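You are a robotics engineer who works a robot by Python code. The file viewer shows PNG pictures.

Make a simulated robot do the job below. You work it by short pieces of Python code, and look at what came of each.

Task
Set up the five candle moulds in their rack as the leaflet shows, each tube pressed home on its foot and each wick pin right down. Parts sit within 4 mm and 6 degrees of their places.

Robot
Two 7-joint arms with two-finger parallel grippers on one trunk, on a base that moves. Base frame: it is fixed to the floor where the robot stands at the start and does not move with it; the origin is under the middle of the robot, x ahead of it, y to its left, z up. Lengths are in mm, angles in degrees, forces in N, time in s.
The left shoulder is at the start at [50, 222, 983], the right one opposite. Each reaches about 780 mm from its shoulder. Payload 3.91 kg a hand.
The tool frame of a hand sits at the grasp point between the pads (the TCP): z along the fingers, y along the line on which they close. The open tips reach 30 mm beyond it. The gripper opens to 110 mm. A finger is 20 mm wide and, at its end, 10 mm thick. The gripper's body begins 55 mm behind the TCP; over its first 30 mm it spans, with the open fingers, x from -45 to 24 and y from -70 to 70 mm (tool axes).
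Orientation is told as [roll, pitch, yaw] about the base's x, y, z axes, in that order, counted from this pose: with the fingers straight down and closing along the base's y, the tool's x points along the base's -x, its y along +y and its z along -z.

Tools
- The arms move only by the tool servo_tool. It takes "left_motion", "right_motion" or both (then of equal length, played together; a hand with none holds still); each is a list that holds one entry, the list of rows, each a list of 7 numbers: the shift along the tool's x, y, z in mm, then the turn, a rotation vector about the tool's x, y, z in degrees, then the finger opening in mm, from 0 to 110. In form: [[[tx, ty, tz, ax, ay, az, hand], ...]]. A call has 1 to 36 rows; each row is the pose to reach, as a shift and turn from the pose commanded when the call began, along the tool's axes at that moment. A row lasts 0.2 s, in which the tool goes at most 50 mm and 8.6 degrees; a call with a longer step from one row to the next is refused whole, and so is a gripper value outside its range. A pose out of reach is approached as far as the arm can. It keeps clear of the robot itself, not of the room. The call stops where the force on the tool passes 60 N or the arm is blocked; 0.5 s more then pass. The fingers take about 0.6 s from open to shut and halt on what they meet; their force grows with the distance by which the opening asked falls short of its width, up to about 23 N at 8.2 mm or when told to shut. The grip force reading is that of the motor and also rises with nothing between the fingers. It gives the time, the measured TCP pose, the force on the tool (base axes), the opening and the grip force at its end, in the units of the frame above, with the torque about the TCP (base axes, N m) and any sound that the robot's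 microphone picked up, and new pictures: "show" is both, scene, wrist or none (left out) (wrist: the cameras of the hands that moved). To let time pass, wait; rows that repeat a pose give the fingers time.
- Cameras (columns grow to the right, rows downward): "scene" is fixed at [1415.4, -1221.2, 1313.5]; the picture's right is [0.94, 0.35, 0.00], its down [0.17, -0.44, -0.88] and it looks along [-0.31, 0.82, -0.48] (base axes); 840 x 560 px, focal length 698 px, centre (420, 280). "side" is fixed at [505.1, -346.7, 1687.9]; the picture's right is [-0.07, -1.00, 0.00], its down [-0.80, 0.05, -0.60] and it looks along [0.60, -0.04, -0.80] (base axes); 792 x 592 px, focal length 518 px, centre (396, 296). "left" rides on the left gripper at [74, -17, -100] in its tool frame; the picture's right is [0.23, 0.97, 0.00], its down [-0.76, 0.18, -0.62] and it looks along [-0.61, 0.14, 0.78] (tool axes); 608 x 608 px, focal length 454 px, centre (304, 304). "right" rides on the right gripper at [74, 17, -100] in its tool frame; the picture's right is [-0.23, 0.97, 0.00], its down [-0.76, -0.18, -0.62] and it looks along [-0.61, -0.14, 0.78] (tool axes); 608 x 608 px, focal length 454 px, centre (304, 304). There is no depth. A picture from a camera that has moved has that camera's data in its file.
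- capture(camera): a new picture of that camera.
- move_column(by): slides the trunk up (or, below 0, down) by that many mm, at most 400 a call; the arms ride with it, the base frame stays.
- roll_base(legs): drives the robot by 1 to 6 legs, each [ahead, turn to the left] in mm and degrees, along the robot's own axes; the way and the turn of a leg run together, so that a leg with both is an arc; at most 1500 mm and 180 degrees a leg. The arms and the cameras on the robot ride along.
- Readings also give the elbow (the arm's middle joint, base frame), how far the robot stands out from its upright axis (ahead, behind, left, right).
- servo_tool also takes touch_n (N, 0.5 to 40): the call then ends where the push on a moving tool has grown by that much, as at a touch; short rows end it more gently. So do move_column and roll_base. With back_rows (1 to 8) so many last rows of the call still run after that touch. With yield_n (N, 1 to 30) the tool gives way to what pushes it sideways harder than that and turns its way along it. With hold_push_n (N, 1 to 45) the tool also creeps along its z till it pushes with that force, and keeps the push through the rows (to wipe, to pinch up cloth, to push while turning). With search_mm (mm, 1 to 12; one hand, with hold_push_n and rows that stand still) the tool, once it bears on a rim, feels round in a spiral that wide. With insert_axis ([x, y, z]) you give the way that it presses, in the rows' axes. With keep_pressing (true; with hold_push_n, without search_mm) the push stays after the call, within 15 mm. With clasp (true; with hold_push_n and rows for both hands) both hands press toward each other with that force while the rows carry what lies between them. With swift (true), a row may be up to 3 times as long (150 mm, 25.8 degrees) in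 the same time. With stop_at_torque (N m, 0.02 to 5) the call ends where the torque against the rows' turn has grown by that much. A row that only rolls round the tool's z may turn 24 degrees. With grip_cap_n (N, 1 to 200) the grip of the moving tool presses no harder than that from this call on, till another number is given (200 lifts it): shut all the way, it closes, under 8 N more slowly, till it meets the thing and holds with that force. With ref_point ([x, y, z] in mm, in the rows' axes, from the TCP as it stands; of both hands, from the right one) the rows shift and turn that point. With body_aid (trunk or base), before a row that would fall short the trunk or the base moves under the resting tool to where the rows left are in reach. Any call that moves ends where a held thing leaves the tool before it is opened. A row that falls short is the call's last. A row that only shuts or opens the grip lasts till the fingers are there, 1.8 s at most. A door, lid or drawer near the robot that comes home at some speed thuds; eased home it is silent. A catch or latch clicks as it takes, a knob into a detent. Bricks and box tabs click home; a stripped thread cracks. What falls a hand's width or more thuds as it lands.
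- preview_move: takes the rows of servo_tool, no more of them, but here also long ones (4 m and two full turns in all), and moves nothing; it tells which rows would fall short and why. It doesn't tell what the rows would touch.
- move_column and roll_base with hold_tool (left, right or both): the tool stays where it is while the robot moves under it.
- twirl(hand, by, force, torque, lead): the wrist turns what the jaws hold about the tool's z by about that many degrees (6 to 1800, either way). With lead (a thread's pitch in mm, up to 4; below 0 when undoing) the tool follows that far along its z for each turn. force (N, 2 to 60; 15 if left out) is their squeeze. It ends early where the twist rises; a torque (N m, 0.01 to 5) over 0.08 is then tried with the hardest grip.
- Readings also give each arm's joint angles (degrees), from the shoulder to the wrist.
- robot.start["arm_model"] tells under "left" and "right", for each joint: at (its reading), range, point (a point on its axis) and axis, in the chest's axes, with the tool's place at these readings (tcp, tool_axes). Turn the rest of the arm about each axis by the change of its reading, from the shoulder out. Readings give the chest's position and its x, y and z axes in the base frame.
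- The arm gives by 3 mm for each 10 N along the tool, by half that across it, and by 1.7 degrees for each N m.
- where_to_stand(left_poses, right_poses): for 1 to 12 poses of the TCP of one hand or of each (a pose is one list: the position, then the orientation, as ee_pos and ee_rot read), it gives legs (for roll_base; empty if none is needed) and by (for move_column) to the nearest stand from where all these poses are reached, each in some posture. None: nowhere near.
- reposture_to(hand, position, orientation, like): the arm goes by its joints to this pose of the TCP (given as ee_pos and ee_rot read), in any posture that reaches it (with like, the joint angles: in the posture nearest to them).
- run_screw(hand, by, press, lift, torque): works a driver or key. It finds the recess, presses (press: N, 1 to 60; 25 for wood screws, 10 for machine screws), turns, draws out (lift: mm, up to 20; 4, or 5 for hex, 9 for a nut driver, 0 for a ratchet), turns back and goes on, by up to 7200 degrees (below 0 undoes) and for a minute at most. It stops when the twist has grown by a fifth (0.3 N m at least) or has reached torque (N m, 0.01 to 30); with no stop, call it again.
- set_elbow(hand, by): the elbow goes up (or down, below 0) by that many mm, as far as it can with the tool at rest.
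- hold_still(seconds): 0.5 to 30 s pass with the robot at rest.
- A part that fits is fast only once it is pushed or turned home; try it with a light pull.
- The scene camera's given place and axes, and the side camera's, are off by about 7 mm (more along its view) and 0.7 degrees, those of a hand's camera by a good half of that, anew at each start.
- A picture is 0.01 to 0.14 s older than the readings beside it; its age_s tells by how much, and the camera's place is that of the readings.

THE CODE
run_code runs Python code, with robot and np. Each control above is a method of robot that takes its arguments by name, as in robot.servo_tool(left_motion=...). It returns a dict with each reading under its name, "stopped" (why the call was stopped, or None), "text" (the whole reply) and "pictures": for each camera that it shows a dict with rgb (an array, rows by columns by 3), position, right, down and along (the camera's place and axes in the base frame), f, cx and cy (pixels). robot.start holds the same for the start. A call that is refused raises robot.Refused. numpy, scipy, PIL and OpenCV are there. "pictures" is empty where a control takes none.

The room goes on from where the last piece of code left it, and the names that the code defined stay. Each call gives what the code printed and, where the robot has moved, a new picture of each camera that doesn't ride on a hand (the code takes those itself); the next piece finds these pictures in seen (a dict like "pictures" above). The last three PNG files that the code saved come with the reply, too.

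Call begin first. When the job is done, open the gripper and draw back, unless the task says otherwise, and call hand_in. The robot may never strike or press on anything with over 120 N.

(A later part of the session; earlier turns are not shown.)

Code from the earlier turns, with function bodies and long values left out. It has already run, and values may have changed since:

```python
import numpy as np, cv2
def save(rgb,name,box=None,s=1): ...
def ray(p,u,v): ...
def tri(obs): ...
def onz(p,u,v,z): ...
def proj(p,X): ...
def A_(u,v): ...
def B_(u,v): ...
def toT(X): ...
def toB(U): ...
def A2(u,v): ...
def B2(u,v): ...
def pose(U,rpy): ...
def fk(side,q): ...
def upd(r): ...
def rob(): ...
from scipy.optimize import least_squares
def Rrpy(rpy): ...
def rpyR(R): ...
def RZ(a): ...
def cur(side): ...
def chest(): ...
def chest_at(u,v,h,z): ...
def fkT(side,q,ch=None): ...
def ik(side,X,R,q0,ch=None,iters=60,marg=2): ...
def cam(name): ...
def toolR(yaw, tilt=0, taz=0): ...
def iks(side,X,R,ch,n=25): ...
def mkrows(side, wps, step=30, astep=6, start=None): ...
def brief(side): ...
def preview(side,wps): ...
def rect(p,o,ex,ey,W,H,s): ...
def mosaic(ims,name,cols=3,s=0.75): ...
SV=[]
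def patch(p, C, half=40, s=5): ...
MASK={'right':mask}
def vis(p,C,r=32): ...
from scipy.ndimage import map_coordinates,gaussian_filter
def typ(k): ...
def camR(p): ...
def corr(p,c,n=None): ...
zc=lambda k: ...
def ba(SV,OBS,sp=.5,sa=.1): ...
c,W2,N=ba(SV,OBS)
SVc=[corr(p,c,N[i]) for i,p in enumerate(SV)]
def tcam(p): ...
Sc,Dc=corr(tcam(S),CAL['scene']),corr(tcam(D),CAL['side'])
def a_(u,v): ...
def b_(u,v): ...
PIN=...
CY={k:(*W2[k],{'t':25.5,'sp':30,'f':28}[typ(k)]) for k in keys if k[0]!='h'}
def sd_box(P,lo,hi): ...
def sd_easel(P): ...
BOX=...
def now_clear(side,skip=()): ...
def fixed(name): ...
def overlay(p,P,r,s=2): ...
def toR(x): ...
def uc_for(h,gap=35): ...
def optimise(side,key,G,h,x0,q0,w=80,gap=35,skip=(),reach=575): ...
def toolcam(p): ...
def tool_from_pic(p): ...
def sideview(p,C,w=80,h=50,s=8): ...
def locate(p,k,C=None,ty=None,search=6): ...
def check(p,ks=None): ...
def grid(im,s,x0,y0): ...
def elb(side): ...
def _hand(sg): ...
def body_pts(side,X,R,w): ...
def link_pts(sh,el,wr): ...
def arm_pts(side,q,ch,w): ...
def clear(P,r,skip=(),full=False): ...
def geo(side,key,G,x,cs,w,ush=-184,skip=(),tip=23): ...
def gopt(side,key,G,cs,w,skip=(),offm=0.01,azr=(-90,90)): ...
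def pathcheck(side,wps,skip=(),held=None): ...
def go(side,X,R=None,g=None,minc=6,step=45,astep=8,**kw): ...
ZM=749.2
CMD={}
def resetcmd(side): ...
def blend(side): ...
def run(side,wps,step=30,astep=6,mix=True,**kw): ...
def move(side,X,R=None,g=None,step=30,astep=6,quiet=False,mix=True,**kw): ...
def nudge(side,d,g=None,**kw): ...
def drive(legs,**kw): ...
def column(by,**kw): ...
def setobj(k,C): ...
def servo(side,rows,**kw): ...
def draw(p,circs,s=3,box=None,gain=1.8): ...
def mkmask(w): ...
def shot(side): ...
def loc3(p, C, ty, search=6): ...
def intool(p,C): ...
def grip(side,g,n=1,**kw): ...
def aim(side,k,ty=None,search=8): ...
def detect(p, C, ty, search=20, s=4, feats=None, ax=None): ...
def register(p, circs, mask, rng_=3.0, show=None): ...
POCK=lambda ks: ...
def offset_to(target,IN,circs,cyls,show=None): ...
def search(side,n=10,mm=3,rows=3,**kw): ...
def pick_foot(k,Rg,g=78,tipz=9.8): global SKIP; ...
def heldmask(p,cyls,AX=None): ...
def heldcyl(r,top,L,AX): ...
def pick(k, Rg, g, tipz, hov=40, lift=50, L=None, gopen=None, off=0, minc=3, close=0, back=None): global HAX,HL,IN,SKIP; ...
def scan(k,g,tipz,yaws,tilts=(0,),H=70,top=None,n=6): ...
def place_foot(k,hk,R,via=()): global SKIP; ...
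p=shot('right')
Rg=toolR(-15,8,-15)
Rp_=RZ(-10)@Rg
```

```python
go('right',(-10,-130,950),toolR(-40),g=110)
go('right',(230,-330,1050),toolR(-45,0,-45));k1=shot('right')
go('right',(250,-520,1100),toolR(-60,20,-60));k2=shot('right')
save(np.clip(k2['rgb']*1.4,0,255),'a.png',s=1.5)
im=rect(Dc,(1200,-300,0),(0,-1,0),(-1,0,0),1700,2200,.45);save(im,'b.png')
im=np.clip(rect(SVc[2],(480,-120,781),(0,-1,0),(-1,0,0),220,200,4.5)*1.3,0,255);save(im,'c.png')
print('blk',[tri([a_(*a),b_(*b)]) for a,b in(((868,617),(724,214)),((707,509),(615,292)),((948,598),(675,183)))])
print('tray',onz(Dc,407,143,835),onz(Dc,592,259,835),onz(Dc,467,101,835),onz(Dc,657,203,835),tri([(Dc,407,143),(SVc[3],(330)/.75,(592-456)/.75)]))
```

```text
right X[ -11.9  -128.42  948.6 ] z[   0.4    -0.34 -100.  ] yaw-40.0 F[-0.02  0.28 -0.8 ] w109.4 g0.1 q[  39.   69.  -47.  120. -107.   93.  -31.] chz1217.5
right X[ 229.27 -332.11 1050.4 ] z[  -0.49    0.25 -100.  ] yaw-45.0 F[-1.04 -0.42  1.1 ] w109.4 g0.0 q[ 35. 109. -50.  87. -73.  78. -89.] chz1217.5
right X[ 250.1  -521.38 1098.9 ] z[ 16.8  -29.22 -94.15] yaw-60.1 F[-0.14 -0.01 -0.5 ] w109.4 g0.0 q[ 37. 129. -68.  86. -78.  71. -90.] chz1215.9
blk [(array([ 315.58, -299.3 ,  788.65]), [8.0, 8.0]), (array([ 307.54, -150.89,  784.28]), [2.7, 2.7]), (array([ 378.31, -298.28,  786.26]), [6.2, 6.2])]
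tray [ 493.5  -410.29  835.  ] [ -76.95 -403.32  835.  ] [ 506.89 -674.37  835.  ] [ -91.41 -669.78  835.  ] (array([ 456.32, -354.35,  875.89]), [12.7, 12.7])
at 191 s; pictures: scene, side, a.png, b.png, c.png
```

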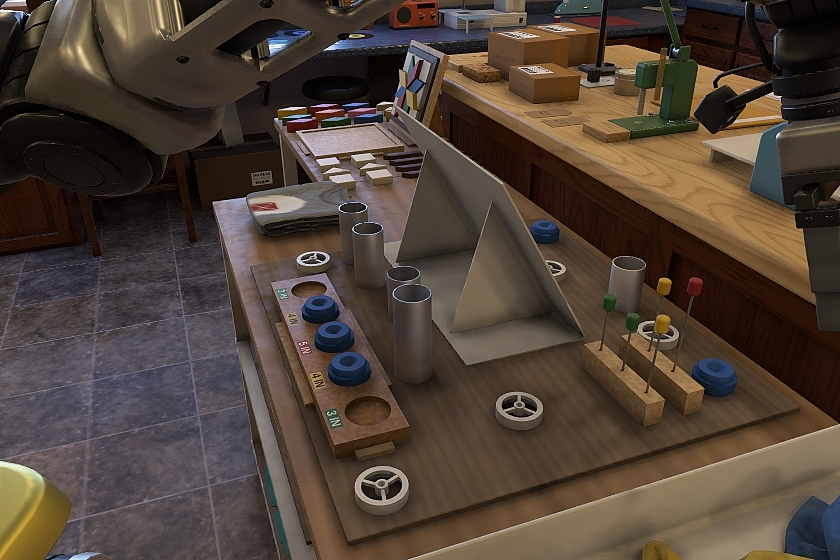

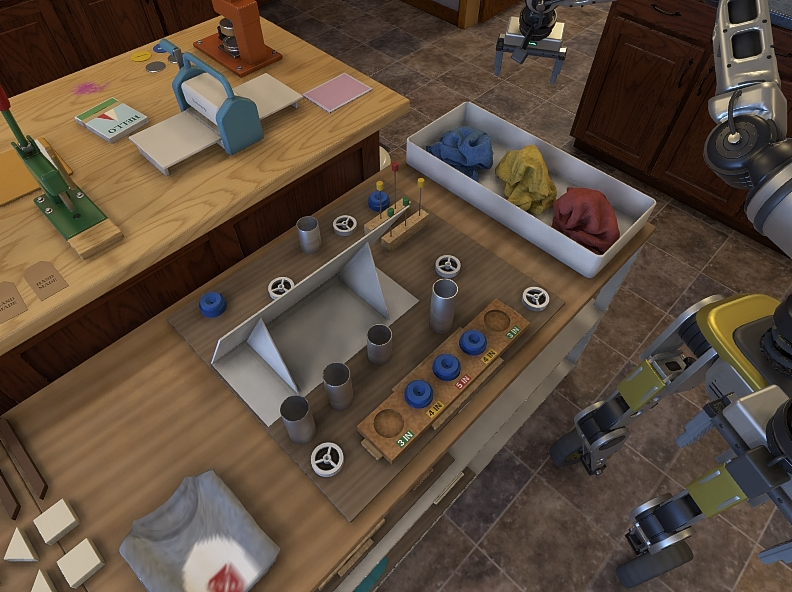

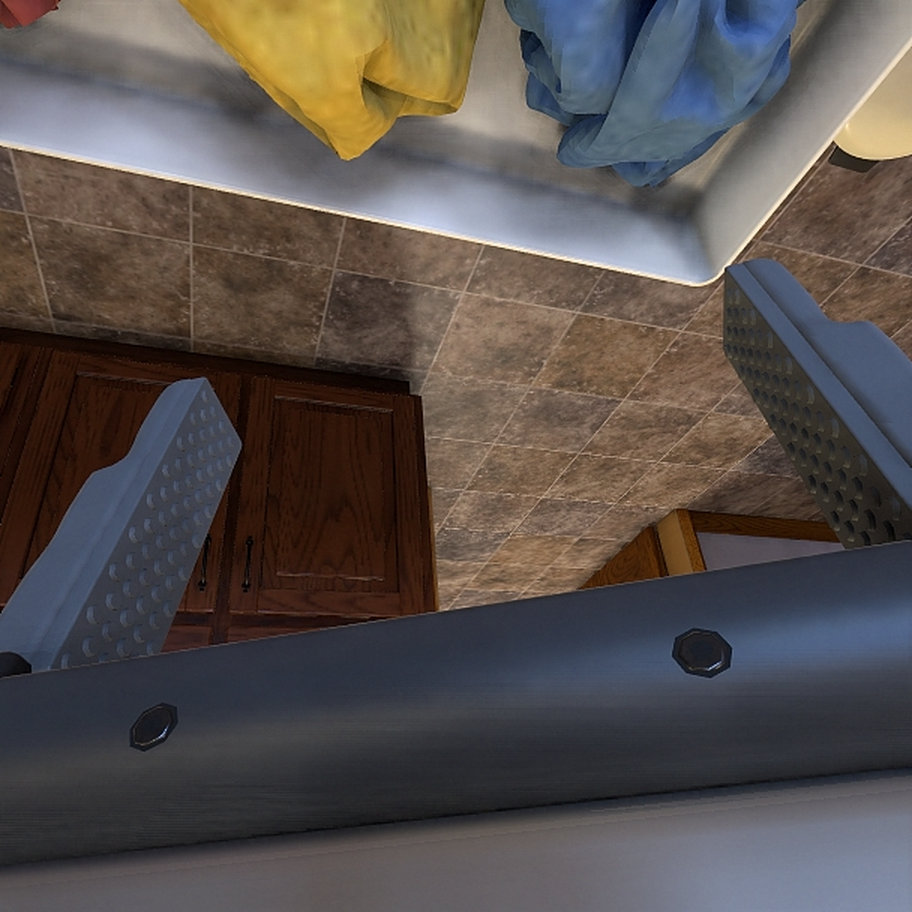

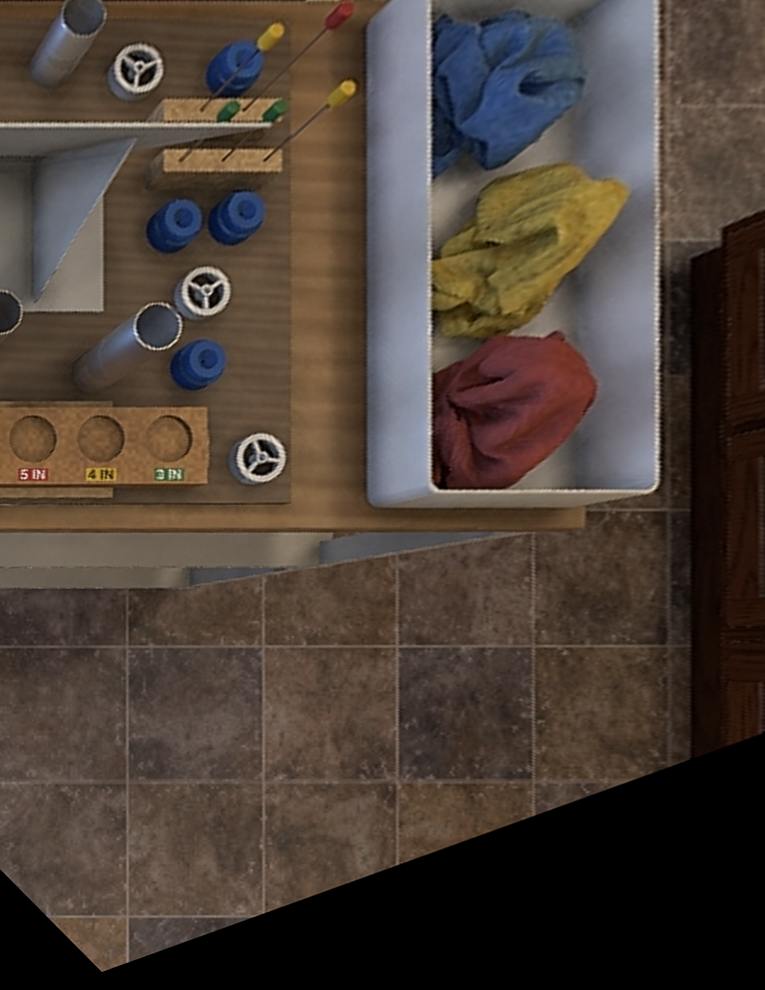

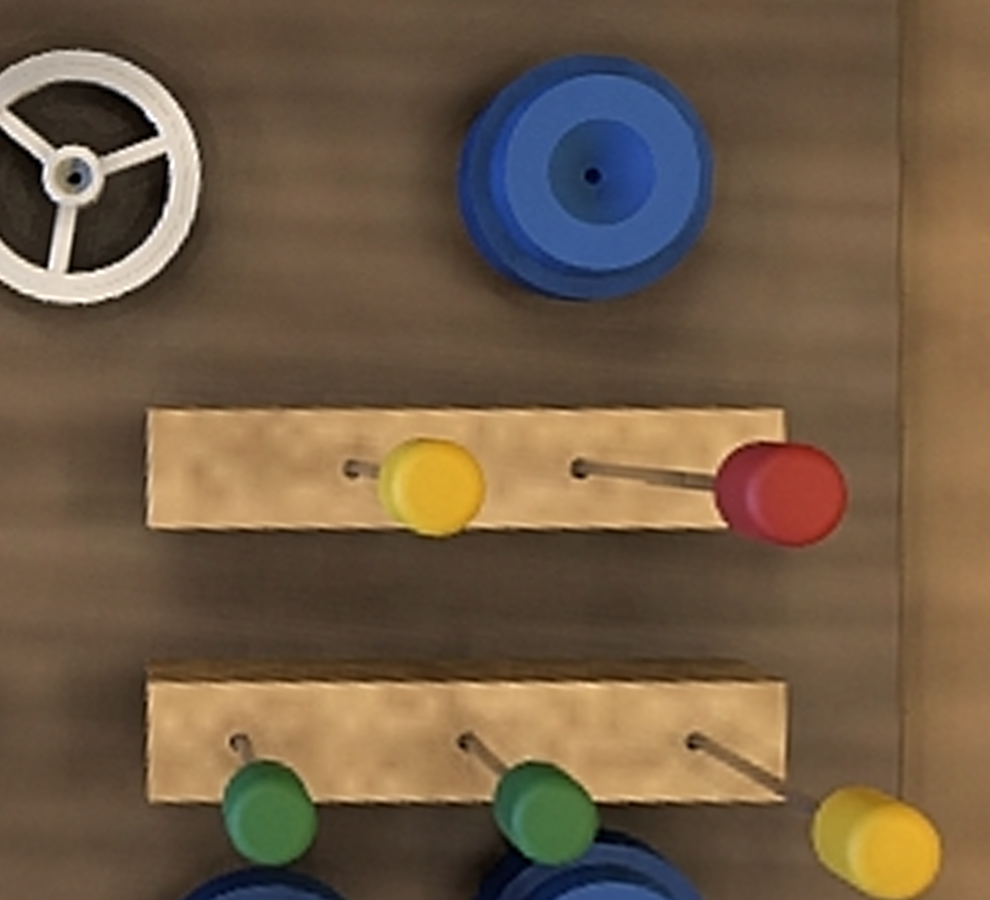

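```python
BOX['blk1']=((302,-295,700),(330,-152,785));BOX['blk2']=((362,-295,700),(390,-152,785));BOX['tray']=((-95,-680,700),(510,-400,840));BOX['cloths']=((-60,-660,700),(480,-430,880))
def scan2(side,k,g,tipz,ch,azs,tilts,css=(0,180),H=70,skip=(),n=5,q0=None,offs=(0,)):
    out=[];C=W2[k] if k in W2 else PIN[k]
    for az in azs:
      for tl in tilts:
        for cs in css:
          for off in offs:
            R=toolR(az+cs,tl,az);X=np.r_[C[:2],tipz+4]-26*R[:,2]+off*R[:,1];b=(1e9,'')
            q=np.array(q0 if q0 is not None else [50,90,-70,50,-90,70,-150 if cs==0 else 20],float)
            for dz in np.linspace(H,0,4):
                q,e=ik(side,X+[0,0,dz],R,q,ch,marg=4)
                if e>1 or q[3]<22:b=(-99,'ik');break
                b=min(b,clear(*arm_pts(side,q,ch,g+2*abs(off)),(k,)+skip)[:2])
            out.append((round(float(b[0]),1),b[1],'az',az,'tilt',tl,'cs',cs,'off',off,np.round(q)))
    out.sort(key=lambda o:-o[0])
    for o in out[:n]:print(k,*o)
ch=chest_at(420,-1008,167,1100)
scan2('right','f3',72,ZM+10.8,ch,range(130,231,10),(0,8,15))
scan2('right','sp3',74,ZM+5,ch,range(70,181,10),(15,25,35),skip=('f3',))
scan2('right','t4',70,ZM+45,ch,range(70,121,10),(35,45,55),skip=('f3','sp3'))
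```

```text
f3 12.0 blk2 az 130 tilt 15 cs 180 off 0 [  52.  110. -104.   70.  -46.   36.  -23.]
f3 11.8 blk2 az 230 tilt 8 cs 0 off 0 [ -62.  105.  -40.   41. -160.  -64. -152.]
f3 11.7 red az 220 tilt 0 cs 0 off 0 [ -62.  115.  -51.   54. -148.  -53. -147.]
f3 10.7 red az 220 tilt 0 cs 180 off 0 [  50.  100.  -97.   54.  -53.   59. -110.]
f3 10.1 red az 210 tilt 0 cs 0 off 0 [ -62.  115.  -51.   54. -148.  -53. -137.]
sp3 6.6 blk2 az 110 tilt 35 cs 180 off 0 [  72.   95. -132.   45.  -19.   21.  -29.]
sp3 5.1 blk2 az 110 tilt 25 cs 180 off 0 [  45.   86. -113.   26.  -12.   40.  -28.]
sp3 3.8 benchstuff az 120 tilt 35 cs 180 off 0 [  70.   91. -143.   37.   16.   30.  -60.]
sp3 2.6 blk2 az 100 tilt 35 cs 180 off 0 [  51.   95. -111.   49.  -43.   17.    4.]
sp3 2.5 blk2 az 100 tilt 35 cs 0 off 0 [  80.   97. -132.   49.  -58.   20. -168.]
t4 -99.0 ik az 70 tilt 35 cs 0 off 0 [  44.   77.   -9.   11. -144.   50. -149.]
t4 -99.0 ik az 70 tilt 35 cs 180 off 0 [  55.   76.  -14.    6. -150.   49.   29.]
t4 -99.0 ik az 70 tilt 45 cs 0 off 0 [  63.   73.  -25.    6. -151.   40. -148.]
t4 -99.0 ik az 70 tilt 45 cs 180 off 0 [  53.   75.  -23.    6. -147.   42.   37.]
t4 -99.0 ik az 70 tilt 55 cs 0 off 0 [  51.   75.  -71.    8. -115.   33. -127.]
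at 191 s; pictures: none, as the robot has not moved
```

```python
def a2(u,v):return(Sc,520+u/4,40+v/4)
def b2(u,v):return(Dc,u/4,80+v/4)
zb=np.mean([tri([a2(*a),b2(*b)])[0][2] for a,b in [((133,349),(274,821)),((82,324),(166,883)),((765,487),(670,383))]]);print(zb)
print([onz(*b2(*q),zb) for q in [(0,990),(640,640),(1280,290)]],onz(Dc,409,100,zb),[onz(*a2(*q),zb) for q in [(0,320),(400,540),(850,795)]])
print([onz(SVc[1],u,v,z) for u,v in((10,45),(590,22)) for z in (zb,zb-40)])
def headc(p,C,col,s=6):
    # middle of a pin head's outline
    uv=proj(p,C);im=np.asarray(p['rgb']).astype(float);R_,G_,B_c=im[...,0],im[...,1],im[...,2]
    m={'r':(R_>1.9*G_)&(R_>50),'y':(R_>2.6*B_c)&(G_>2.0*B_c)&(G_>.6*R_)&(R_>60),'g':(G_>1.25*R_)&(G_>1.1*B_c)&(G_>25)}[col].astype(np.uint8)
    m=cv2.morphologyEx(m,cv2.MORPH_OPEN,np.ones((3,3),np.uint8))
    n,lab,st,ce=cv2.connectedComponentsWithStats(m)
    if n<2:return None
    d=np.linalg.norm(ce[1:]+.5-uv,axis=1);d[st[1:,4]<25]=1e9;i=d.argmin()
    z=(C-p['position'])@p['along']
    if d[i]*z/p['f']>9:return None
    return ce[1+i]+.5,st[1+i,4]*(z/p['f'])**2
for k in PIN:
    ob=[]
    for p in [SVc[2],SVc[3],SVc[4],k1]:
        h=headc(p,PIN[k],k[0])
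        if h is not None:ob.append((p,*h[0]))
    if len(ob)>1:print(k,*tri(ob),PIN[k])
save(SV[1]['rgb'],'a.png',s=1.3)
```

```text
902.2672151636128
[array([577.95, 566.91, 902.27]), array([567.51, 250.88, 902.27]), array([ 553.65, -168.79,  902.27])] [ 556.05 -480.58  902.27] [array([550.04, 515.6 , 902.27]), array([545.15, 135.33, 902.27]), array([ 537.08, -145.51,  902.27])]
[array([548.24, 167.94, 902.27]), array([560.56, 187.93, 862.27]), array([ 542.11, -197.33,  902.27]), array([ 553.66, -223.37,  862.27])]
red [ 379.71 -250.66  910.99] [0.1, 0.3, 0.2] [ 380.4 -251.3  912.7]
y1 [ 379.26 -200.78  885.87] [0.3, 0.5, 0.2] [ 380.1 -200.7  887.1]
y2 [ 319.01 -276.22  885.37] [0.3, 0.4, 0.3, 0.2] [ 319.6 -275.5  886.5]
g1 [ 317.88 -174.4   860.72] [0.3, 0.3, 0.1] [ 319.2 -175.3  861.2]
g2 [ 317.96 -224.81  859.64] [0.5, 0.3, 0.3, 0.5] [ 318.7 -226.   862. ]
at 191 s; pictures: a.png
```

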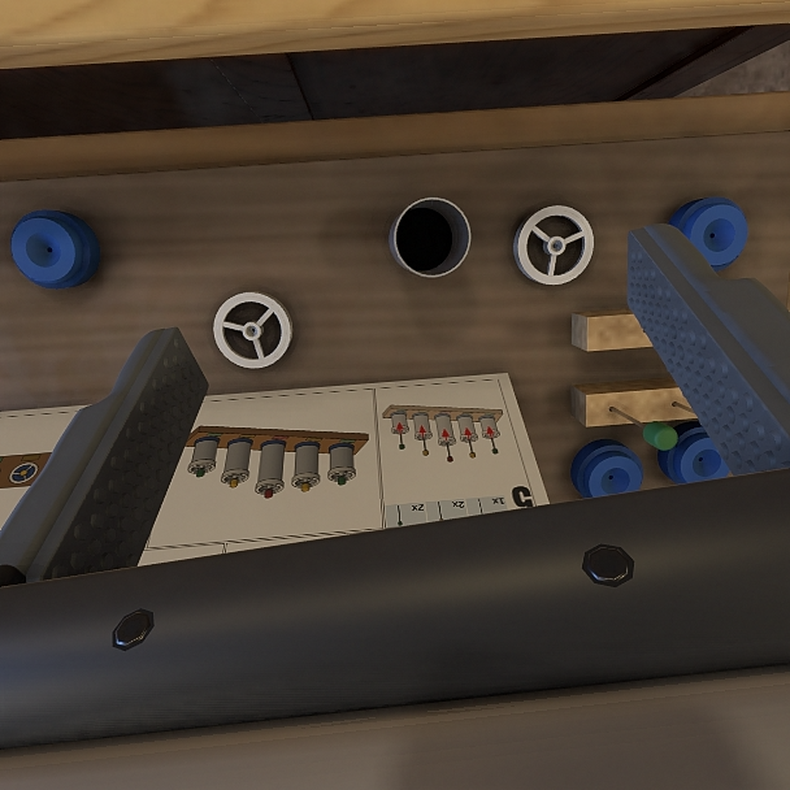

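```python
BOX['bench']=((548,-482,858),(1400,1500,905));BOX['benchstuff']=((640,-480,860),(1400,1500,1100))
for k,v in {'red':(379.7,-250.7,910),'y1':(379.3,-200.8,885),'y2':(319,-276.2,884.5),'g1':(317.9,-174.4,859.5),'g2':(318,-224.8,859.3)}.items():
    PIN[k]=np.array(v);CY[k]=(v[0],v[1],v[2]+11,8.5)
ch=chest_at(400,-1008,167,1100)
scan2('right','f3',70,ZM+10.8,ch,range(120,161,5),(6,10,14,18),n=8)
```

```text
f3 19.6 blk2 az 145 tilt 18 cs 180 off 0 [  63.  112. -113.   66.  -38.   40.  -50.]
f3 18.7 red az 150 tilt 18 cs 180 off 0 [  65.  111. -115.   63.  -36.   42.  -57.]
f3 17.1 blk2 az 140 tilt 18 cs 180 off 0 [  62.  112. -112.   68.  -40.   37.  -43.]
f3 17.0 blk2 az 140 tilt 14 cs 180 off 0 [  56.  110. -109.   65.  -40.   41.  -41.]
f3 17.0 y1 az 145 tilt 14 cs 180 off 0 [  58.  109. -110.   64.  -39.   43.  -48.]
f3 15.6 red az 155 tilt 18 cs 180 off 0 [  66.  110. -116.   61.  -34.   45.  -64.]
f3 14.8 blk2 az 135 tilt 18 cs 180 off 0 [  60.  112. -111.   69.  -42.   35.  -36.]
f3 14.7 blk2 az 135 tilt 14 cs 180 off 0 [  55.  110. -108.   67.  -42.   39.  -34.]
at 191 s; pictures: none, as the robot has not moved
```

```python
def robpt(a,l,z):
    b=rob();return np.r_[b[:2],0]+RZ(b[2])@np.array([a,l,z],float)
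go('right',(150,-380,1100),toolR(-70))
go('right',robpt(380,-260,1100),toolR(-100))
drive([(0,88-rob()[2])]);drive([(-730,0)])
drive([(0,181-rob()[2])])
```

```text
right X[ 149.14 -379.44 1099.5 ] z[   0.33    0.12 -100.  ] yaw-70.0 F[0.16 0.79 0.3 ] w109.4 g0.0 q[ 41. 131. -58. 108. -64.  74. -63.] chz1217.5
right X[ -48.73  -87.02 1098.9 ] z[   0.14   -0.2  -100.  ] yaw-99.7 F[ 0.04 -0.56  0.2 ] w109.4 g0.1 q[-29. 136.  27. 117. -57.  65.  27.] chz1217.0
robot [-443.63 -319.32   88.1 ] centre to edge 331 None
robot [ -465.63 -1052.87    88.  ] centre to edge 353 None
robot [ -464.36 -1049.46  -176.7 ] centre to edge 351 None
at 205 s; pictures: scene, side
```

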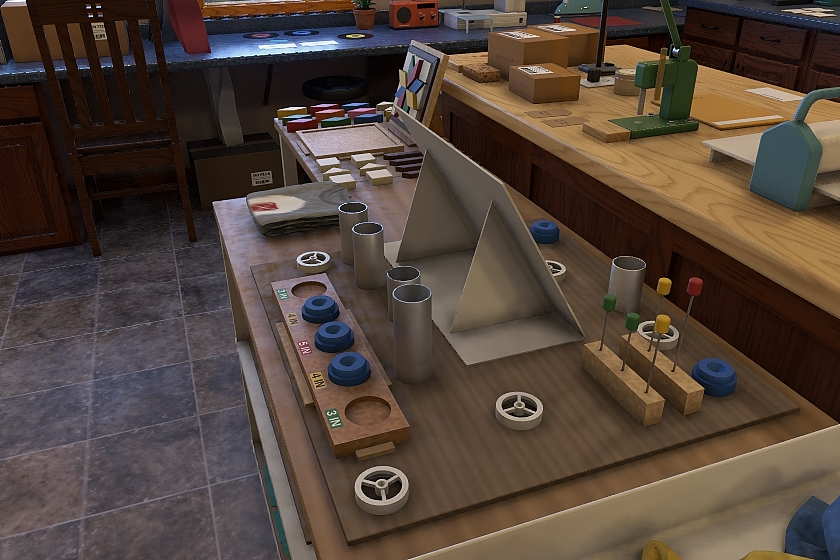

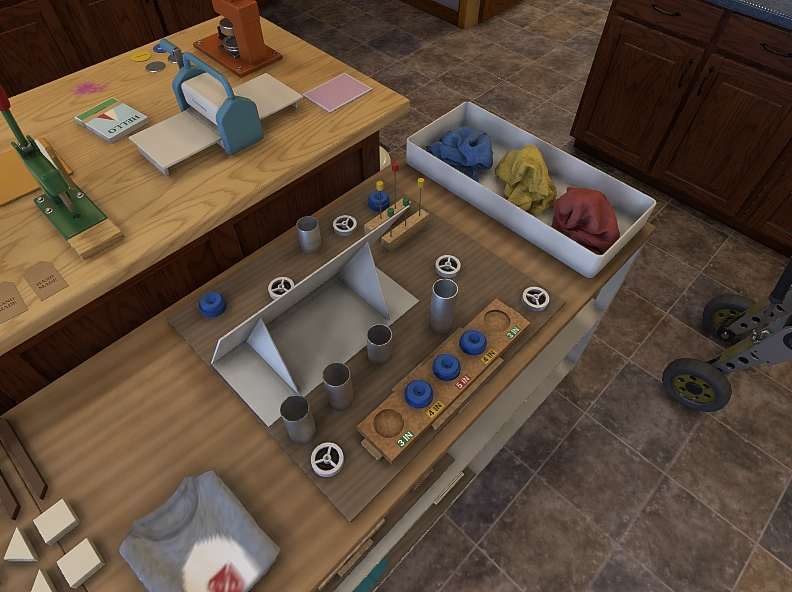

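```python
def wrap(a):return (a+180)%360-180
def turn_to(h):
    d=wrap(h-rob()[2])
    if abs(d)>.7:drive([(0,d)])
def line_to(u,v,back=False,frac=1.):
    b=rob();d=np.array([u,v])-b[:2];h=np.degrees(np.arctan2(d[1],d[0]))+(180 if back else 0)
    turn_to(h);drive([((-1 if back else 1)*np.linalg.norm(d)*frac,0)])
line_to(400,-1018,True,.5);line_to(400,-1018,True);turn_to(167)
print(brief('right'),elb('right'))
```

```text
robot [ -467.27 -1053.97  -178.4 ] centre to edge 354 None
robot [  -35.97 -1045.47  -178.6 ] centre to edge -77 None
robot [  -38.8  -1042.03  -176.6 ] centre to edge -74 None
robot [  393.3  -1014.77  -176.9 ] centre to edge -506 None
robot [  391.2  -1019.72  -192.6 ] centre to edge -504 None
right X[  81.83 -680.19 1099.8 ] z[  -0.01    0.17 -100.  ] yaw2.6 F[ 0.09 -0.35  0.4 ] w109.4 g0.1 q[-29. 136.  27. 117. -57.  65.  27.] chz1216.4 [ 320.83 -565.61 1400.1 ]
at 213 s; pictures: scene, side
```

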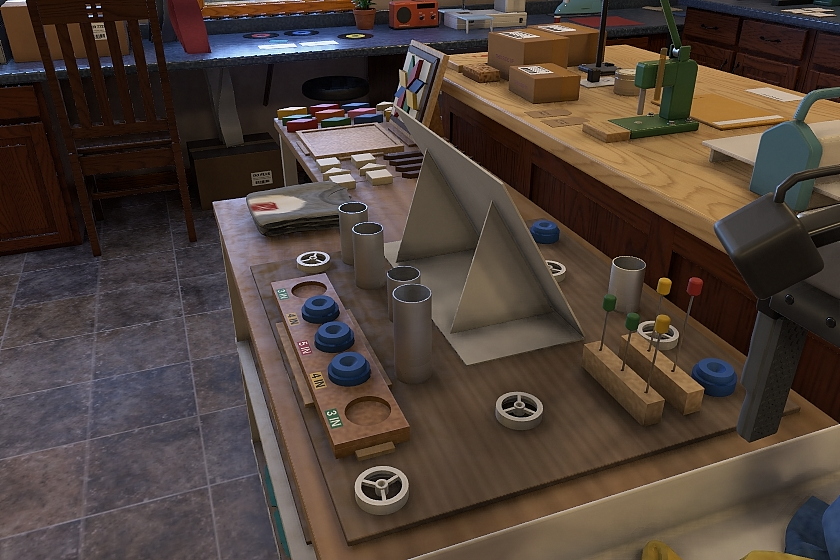

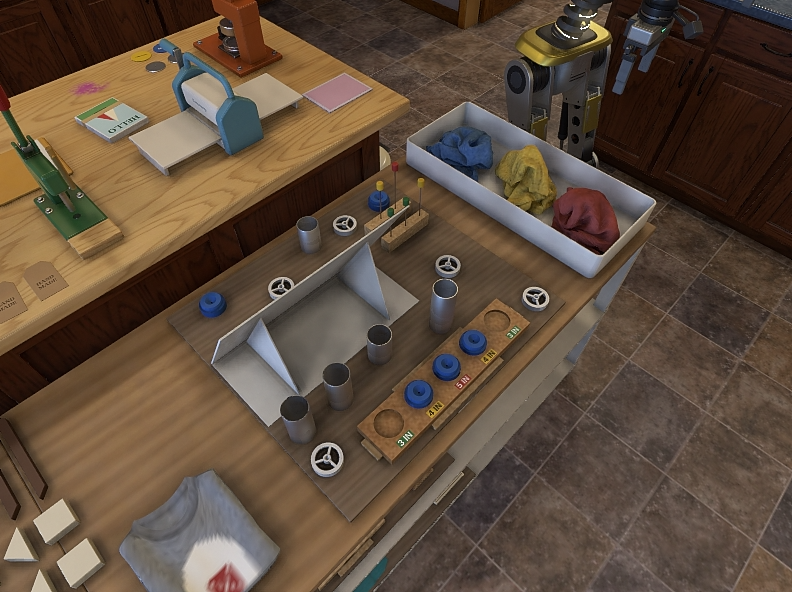

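```python
column(-80)
Rg=toolR(325,15,145)
go('right',(300,-450,1020),toolR(-20))
go('right',(450,-262,960),Rg,g=90)
p=shot('right');check(p);print(now_clear('right'),elb('right'))
for k in('red','y1'):
    h=headc(p,PIN[k],k[0]);print(k,None if h is None else onz(p,*h[0],PIN[k][2]))
save(p['rgb'],'a.png',s=1.3)
print(pathcheck('right',[(np.r_[W2['f3'][:2],ZM+15.5]-26*Rg[:,2],Rg,70)],('f3',)))
```

```text
chest z 1135.6 None
right X[ 297.92 -449.15 1018.4 ] z[  -0.1     0.22 -100.  ] yaw-19.9 F[-0.53  0.6   0.1 ] w109.4 g0.1 q[ 39. 129. -53. 113. -64.  73.  -3.] chz1136.0
right X[ 452.61 -263.71  958.1 ] z[-21.41  14.84 -96.55] yaw-35.1 F[-0.87  0.37  0.7 ] w89.3 g0.2 q[ 58. 123. -88.  69. -55.  62. -39.] chz1136.0
    f3 off [-1.33 -2.66] r [11.99 21.9 ] 1.0
clear 45 (red) easel 223 [ 569.74 -561.35 1212.3 ]
red [ 378.79 -253.95  910.  ]
y1 None
((np.float64(14.0), 'blk2', array([ 447.64, -258.09,  789.81])), np.float64(0.18413239853432317))
at 219 s; pictures: scene, side, a.png
```

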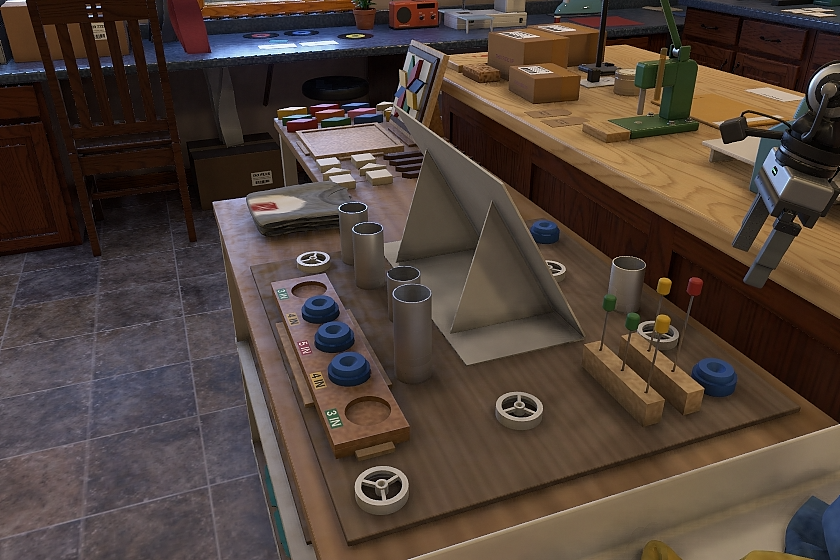

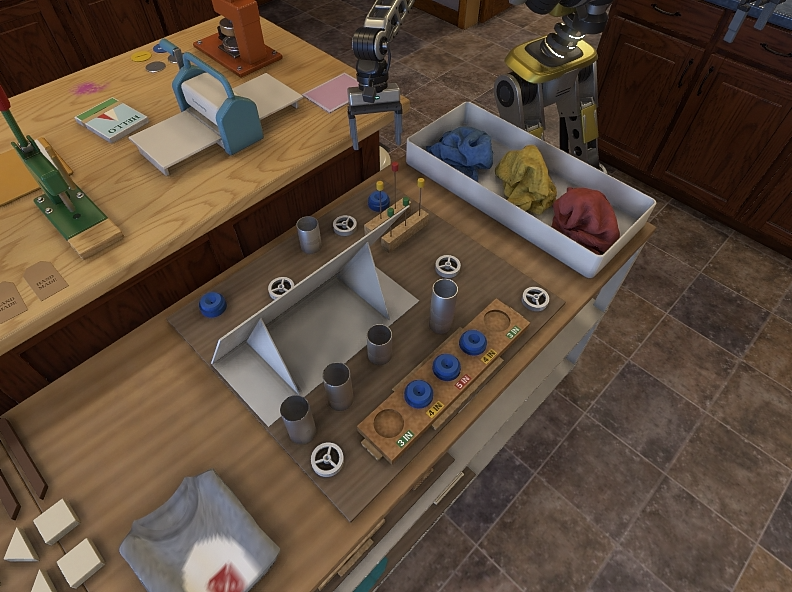

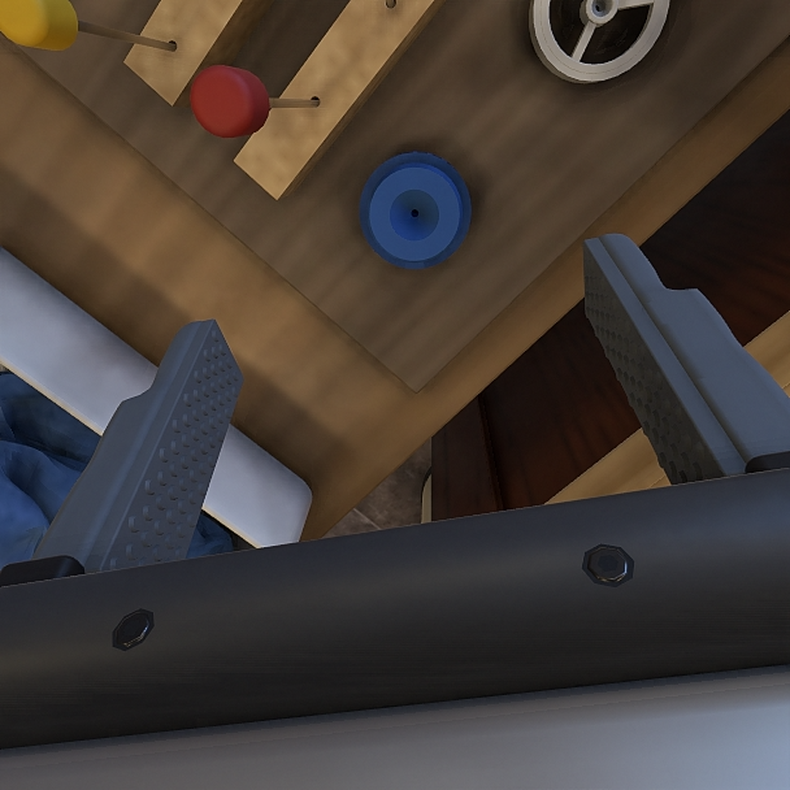

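```python
go('right',(449,-260,900),Rg,g=74,step=20)
pick('f3',Rg,72,ZM+11.3,gopen=74)
go('right',CMD['right'][0]+[0,-5,150],Rg,step=25)
```

```text
right X[ 449.25 -261.02  899.6 ] z[-21.41  14.84 -96.55] yaw-35.1 F[ 0.56  0.04 -0.3 ] w73.6 g0.1 q[ 63. 118. -98.  67. -53.  55. -41.] chz1135.5
right X[ 449.57 -259.44  845.9 ] z[-21.55  14.93 -96.5 ] yaw-35.1 F[-0.09  0.35  1.  ] w73.6 g0.0 q[  68.  113. -110.   63.  -49.   48.  -44.] chz1135.5
   f3 seen off map by [ 0.24 -1.3 ] r [11.96 21.78] q 0.95
right X[ 446.53 -259.42  815.6 ] z[-20.9   14.69 -96.68] yaw-35.1 F[-0.08  0.07 -0.9 ] w71.9 g0.1 q[  71.  110. -118.   60.  -45.   45.  -47.] chz1135.5
   f3 seen off map by [-0.02 -2.38] r [12.09 22.01] q 0.9
right X[ 447.3  -258.24  789.3 ] z[-20.8   14.83 -96.68] yaw-35.1 F[-0.24  0.48  0.  ] w71.9 g0.2 q[  77.  106. -128.   56.  -38.   42.  -52.] chz1135.5
grip: width 54.4 force 22.8
right X[ 445.11 -258.3   839.5 ] z[-21.    14.55 -96.68] yaw-35.1 F[ 0.29 -0.12 -1.1 ] w54.4 g22.5 q[  70.  112. -112.   62.  -49.   48.  -44.] chz1137.7
in tool [ 3.1  -0.52 13.38] q 0.69 expected [ 3.47  0.01 13.14]
right X[ 444.9  -261.72  989.4 ] z[-21.    14.55 -96.68] yaw-35.1 F[-0.43  0.11 -0.7 ] w54.4 g22.8 q[ 56. 123. -81.  68. -56.  67. -37.] chz1135.9
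at 228 s; pictures: scene, side, a.png
```

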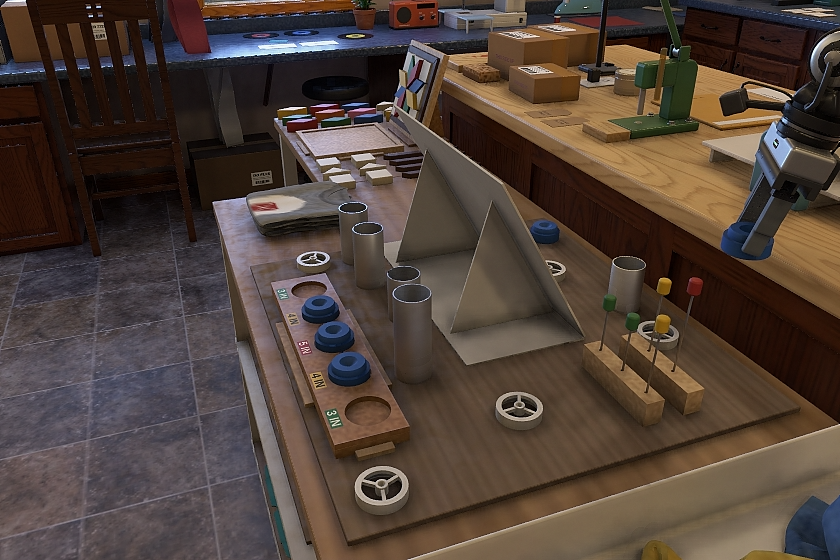

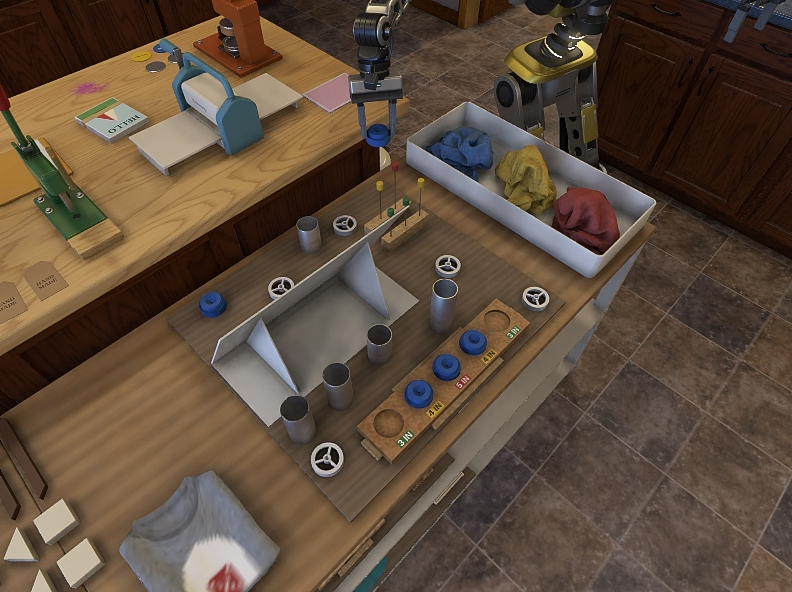

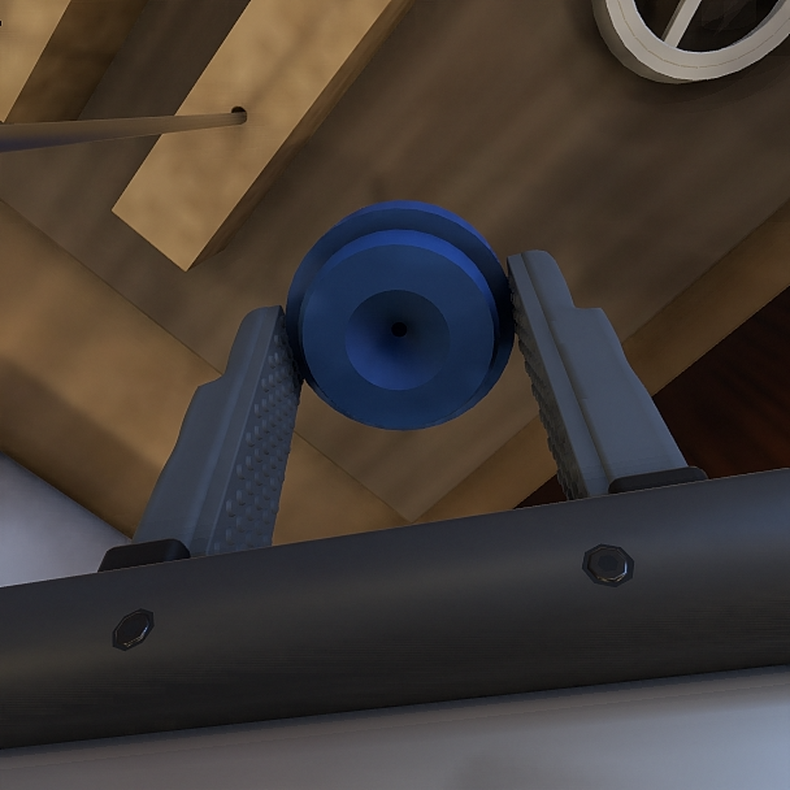

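```python
Rf3=Rg.copy()
go('right',(300,-480,1040),RZ(40)@Rf3)
go('right',robpt(330,-300,1040),RZ(80)@Rf3)
line_to(-470,-1040);print(now_clear('right'))
line_to(-440,-330);turn_to(65)
print(brief('right'),elb('right'),now_clear('right'))
```

```text
right X[ 301.36 -480.18 1038.  ] z[-25.96  -2.18 -96.55] yaw4.8 F[-0.32  0.55  0.  ] w54.4 g23.1 q[ 56. 137. -62. 120. -60.  68. -32.] chz1137.9
right X[ 134.7  -655.61 1041.  ] z[-17.88 -18.49 -96.64] yaw44.8 F[ 0.08 -0.07 -1.  ] w54.4 g23.1 q[ 42.  76. -18. 128. -80. 102. -10.] chz1139.4
robot [  395.61 -1014.27  -178.8 ] centre to edge -509 None
robot [ -473.27 -1032.81  -179.4 ] centre to edge 360 None
clear 488 (tray) easel 833
robot [ -478.57 -1029.74    89.9 ] centre to edge 366 None
robot [-465.29 -324.08   89.3 ] centre to edge 352 None
robot [-467.76 -327.64   64.7 ] centre to edge 355 None
right X[ -61.53 -151.45 1040.5 ] z[-14.15  21.47 -96.64] yaw-57.4 F[ 0.8 -0.3 -1.3] w54.4 g22.5 q[ 42.  76. -18. 128. -80. 102. -10.] chz1141.7 [  40.95 -436.84 1092.3 ] clear 152 (cloths) easel 204
at 248 s; pictures: scene, side
```

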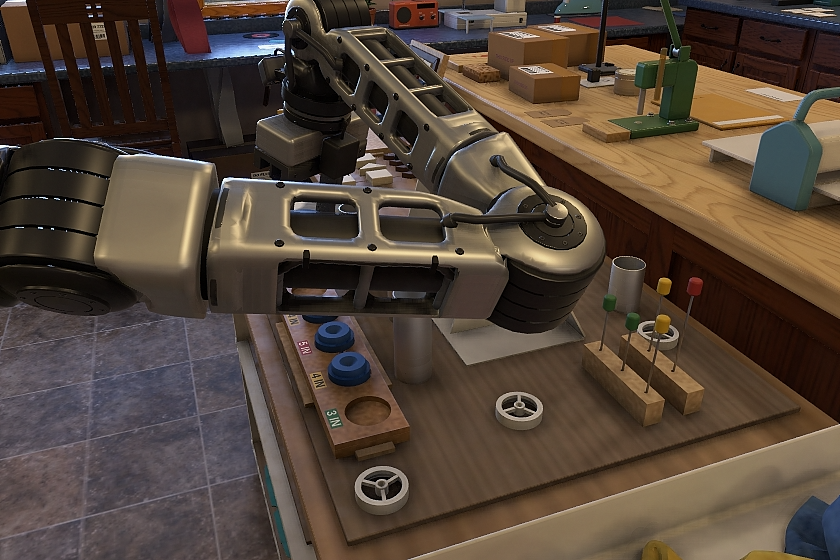

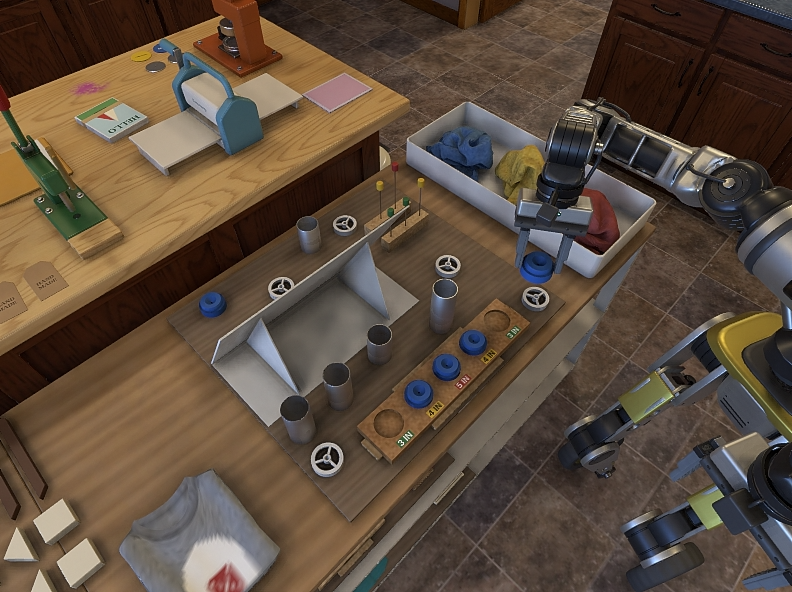

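```python
LAB={}
for hk in('h0','h1','h2','h3','h4'):
    res=[]
    for p in SVc:
        C=np.array([-54,W2[hk][1],772.44]);MASK['right']=mkmask(110)
        if not vis(p,C,20):continue
        im=patch(p,C,25,8).astype(float);R_,G_,B_c=im[...,0],im[...,1],im[...,2]
        f={'h0':G_/(R_+1),'h4':G_/(R_+1),'h2':R_/(G_+1),'h1':G_/(B_c+8),'h3':G_/(B_c+8)}[hk]
        bg=np.median(f[100:130,100:300]);fg=np.percentile(f[160:240,80:320],75);m=(f>(bg+fg)/2).astype(np.uint8)
        m[:100]=0;m[290:]=0;m=cv2.morphologyEx(m,cv2.MORPH_CLOSE,np.ones((25,25),np.uint8));m=cv2.morphologyEx(m,cv2.MORPH_OPEN,np.ones((15,15),np.uint8))
        cs,_=cv2.findContours(m,0,1)
        if not cs:continue
        x,y,w,h=cv2.boundingRect(max(cs,key=cv2.contourArea))
        res.append((C[0]+25-y/8,C[0]+25-(y+h)/8,25-x/8,25-(x+w)/8))
    print(hk,len(res),np.median(res,0))
```

```text
h0 4 [-46.81 -61.    17.56 -17.81]
h1 4 [-45.44 -62.38  18.75 -19.12]
h2 4 [-46.44 -61.25  17.62  -5.31]
h3 5 [-45.62 -62.25  18.62 -18.75]
h4 4 [-46.56 -60.81  17.38 -17.88]
at 248 s; pictures: none, as the robot has not moved
```

```python
import inspect
def register(p,circs,mask,rng_=3.,show=None):
    im=np.asarray(p['rgb']).astype(np.float32);G=[gaussian_filter(np.log(im[...,i]+15),.8) for i in range(3)];g=.3*G[0]+.55*G[1]+.15*G[2]
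    a=np.linspace(0,2*np.pi,120,endpoint=False);n=np.c_[np.cos(a),np.sin(a),0*a];Pm=[];Nm=[];K=[]
    for C,r,k in circs:
        if np.ndim(C)==2:Pm.append(C);Nm.append(r);K+=[k]*len(C)
        else:Pm.append(np.array(C)+r*n);Nm.append(n);K+=[k]*120
    Pm,Nm,K=np.vstack(Pm),np.vstack(Nm),np.array(K)
    ok=((Pm-p['position'])@p['along']>30);Pm,Nm,K=Pm[ok],Nm[ok],K[ok]
    uv=proj(p,Pm);ok=(uv>8).all(1)&(uv<600).all(1);md=cv2.dilate(mask,np.ones((7,7),np.uint8))
    ok[ok]=md[uv[ok,1].astype(int),uv[ok,0].astype(int)]==0;Pm,Nm,K=Pm[ok],Nm[ok],K[ok]
    if len(Pm)<20:return None
    def sm(I,X):
        uv=proj(p,X)-.5;return map_coordinates(I,[uv[...,1],uv[...,0]],order=1,mode='nearest')
    def resp(X):
        e=np.sqrt(sum((sm(I,X+.4*Nm)-sm(I,X-.4*Nm))**2 for I in G)/3)
        s_=sm(g,X+.4*Nm)-sm(g,X-.4*Nm);rd=sm(g,X)-.5*(sm(g,X+1.6*Nm)+sm(g,X-1.6*Nm))
        return np.where(K==2,e,np.where(K==0,rd,K*s_))
    gs=np.arange(-rng_,rng_+.01,.4);Dg=np.array([(x,y,0) for x in gs for y in gs])
    sc=np.clip(resp(Pm+Dg[:,None]),-.05,.2).mean(1);d=Dg[sc.argmax()].copy()
    for it in range(3):
        dr=np.arange(-1,1.01,.05);Rr=resp(Pm+d+dr[:,None,None]*Nm);b=Rr.argmax(0)
        wg=np.maximum(Rr-.7*Rr.max(0),0)+1e-12;e=(wg*dr[:,None]).sum(0)/wg.sum(0);good=(Rr.max(0)>.04)&(b>0)&(b<len(dr)-1)
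        if good.sum()<15:return None
        V=Pm-p['position'];J=np.c_[Nm[:,:2],-(V[:,:2]*Nm[:,:2]).sum(1)/V[:,2]][good]
        o=least_squares(lambda x:np.r_[(J@x-e[good])/.5,(x[2]+d[2])/.6,(x[:2]+d[:2])/1.5],np.zeros(3),loss='soft_l1',f_scale=1.);d+=o.x
    if show:
        o_=cv2.resize(np.clip(im*1.5,0,255).astype(np.uint8),None,fx=1.5,fy=1.5,interpolation=cv2.INTER_CUBIC)
        for q,gd in zip(proj(p,Pm+d)*1.5,good):cv2.circle(o_,(int(q[0]),int(q[1])),1,(0,255,0) if gd else (255,0,0),-1)
        save(o_,show)
    return d,int(good.sum())
def label(hk):
    v0=W2[hk][1];z=W2[hk][2];P_=[];N_=[]
    for t in np.linspace(-16.5,16.5,18):P_+=[(-46.3,v0+t,z),(-61.5,v0+t,z)];N_+=[(1,0,0),(-1,0,0)]
    for t in np.linspace(-60,-48,12):P_+=[(t,v0+18,z),(t,v0-18.2,z)];N_+=[(0,1,0),(0,-1,0)]
    return np.array(P_),np.array(N_,float),2
HK=('h0','h1','h2','h3','h4')
POCK=lambda ks:[(W2[k],28.6,1) for k in ks]+[label(k) for k in HK]
column(60)
Rp_=RZ(-45)@Rf3
place_foot('f3','h4',Rp_,via=[((-20,-180,930),Rp_)])
```

```text
chest z 1198.4 None
right X[ -18.9  -179.31  931.1 ] z[ -4.52  25.14 -96.68] yaw-79.8 F[ 0.08 -0.21 -0.5 ] w54.4 g22.9 q[  13.   96.  -35.  128. -100.   54.    3.] chz1198.4
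right X[  -8.56 -174.83  872.6 ] z[ -4.61  25.64 -96.55] yaw-80.2 F[ 0.55 -0.89 -0.7 ] w54.4 g23.2 q[   9.   87.  -38.  121. -109.   52.    1.] chz1198.4
right X[  -9.55 -174.75  829.3 ] z[ -4.82  25.6  -96.55] yaw-80.1 F[-0.13 -0.15  0.2 ] w54.4 g22.7 q[   7.   81.  -41.  116. -115.   50.    1.] chz1198.4
  to target: camera [  0.28   0.92 -17.16] n 62 readings [ -0.29   0.59 -18.13]
  to target: camera [ 0.68 -0.71 -8.35] n 48 readings [ 1.6  -0.8  -9.65]
  to target: camera [ 0.1   0.45 -3.72] n 59 readings [ 1.33 -0.03 -4.58]
right X[ -10.4 -173.6  802.9] z[ -4.62  25.47 -96.59] yaw-80.1 F[ 0.04 -0.56  0.8 ] w54.4 g22.4 q[   6.   77.  -42.  112. -118.   49.   -0.] chz1198.4
  to target: camera [0.37 0.53 9.28] n 50 readings [ 1.19 -0.32  7.92]
grip: width 70.3 force 0.1
right X[ -10.26 -173.59  850.2 ] z[ -4.62  25.47 -96.59] yaw-80.1 F[-1.24  0.56  0.2 ] w70.3 g0.0 q[   8.   83.  -39.  118. -113.   51.    1.] chz1198.4
at 259 s; pictures: scene, side, b.png
```

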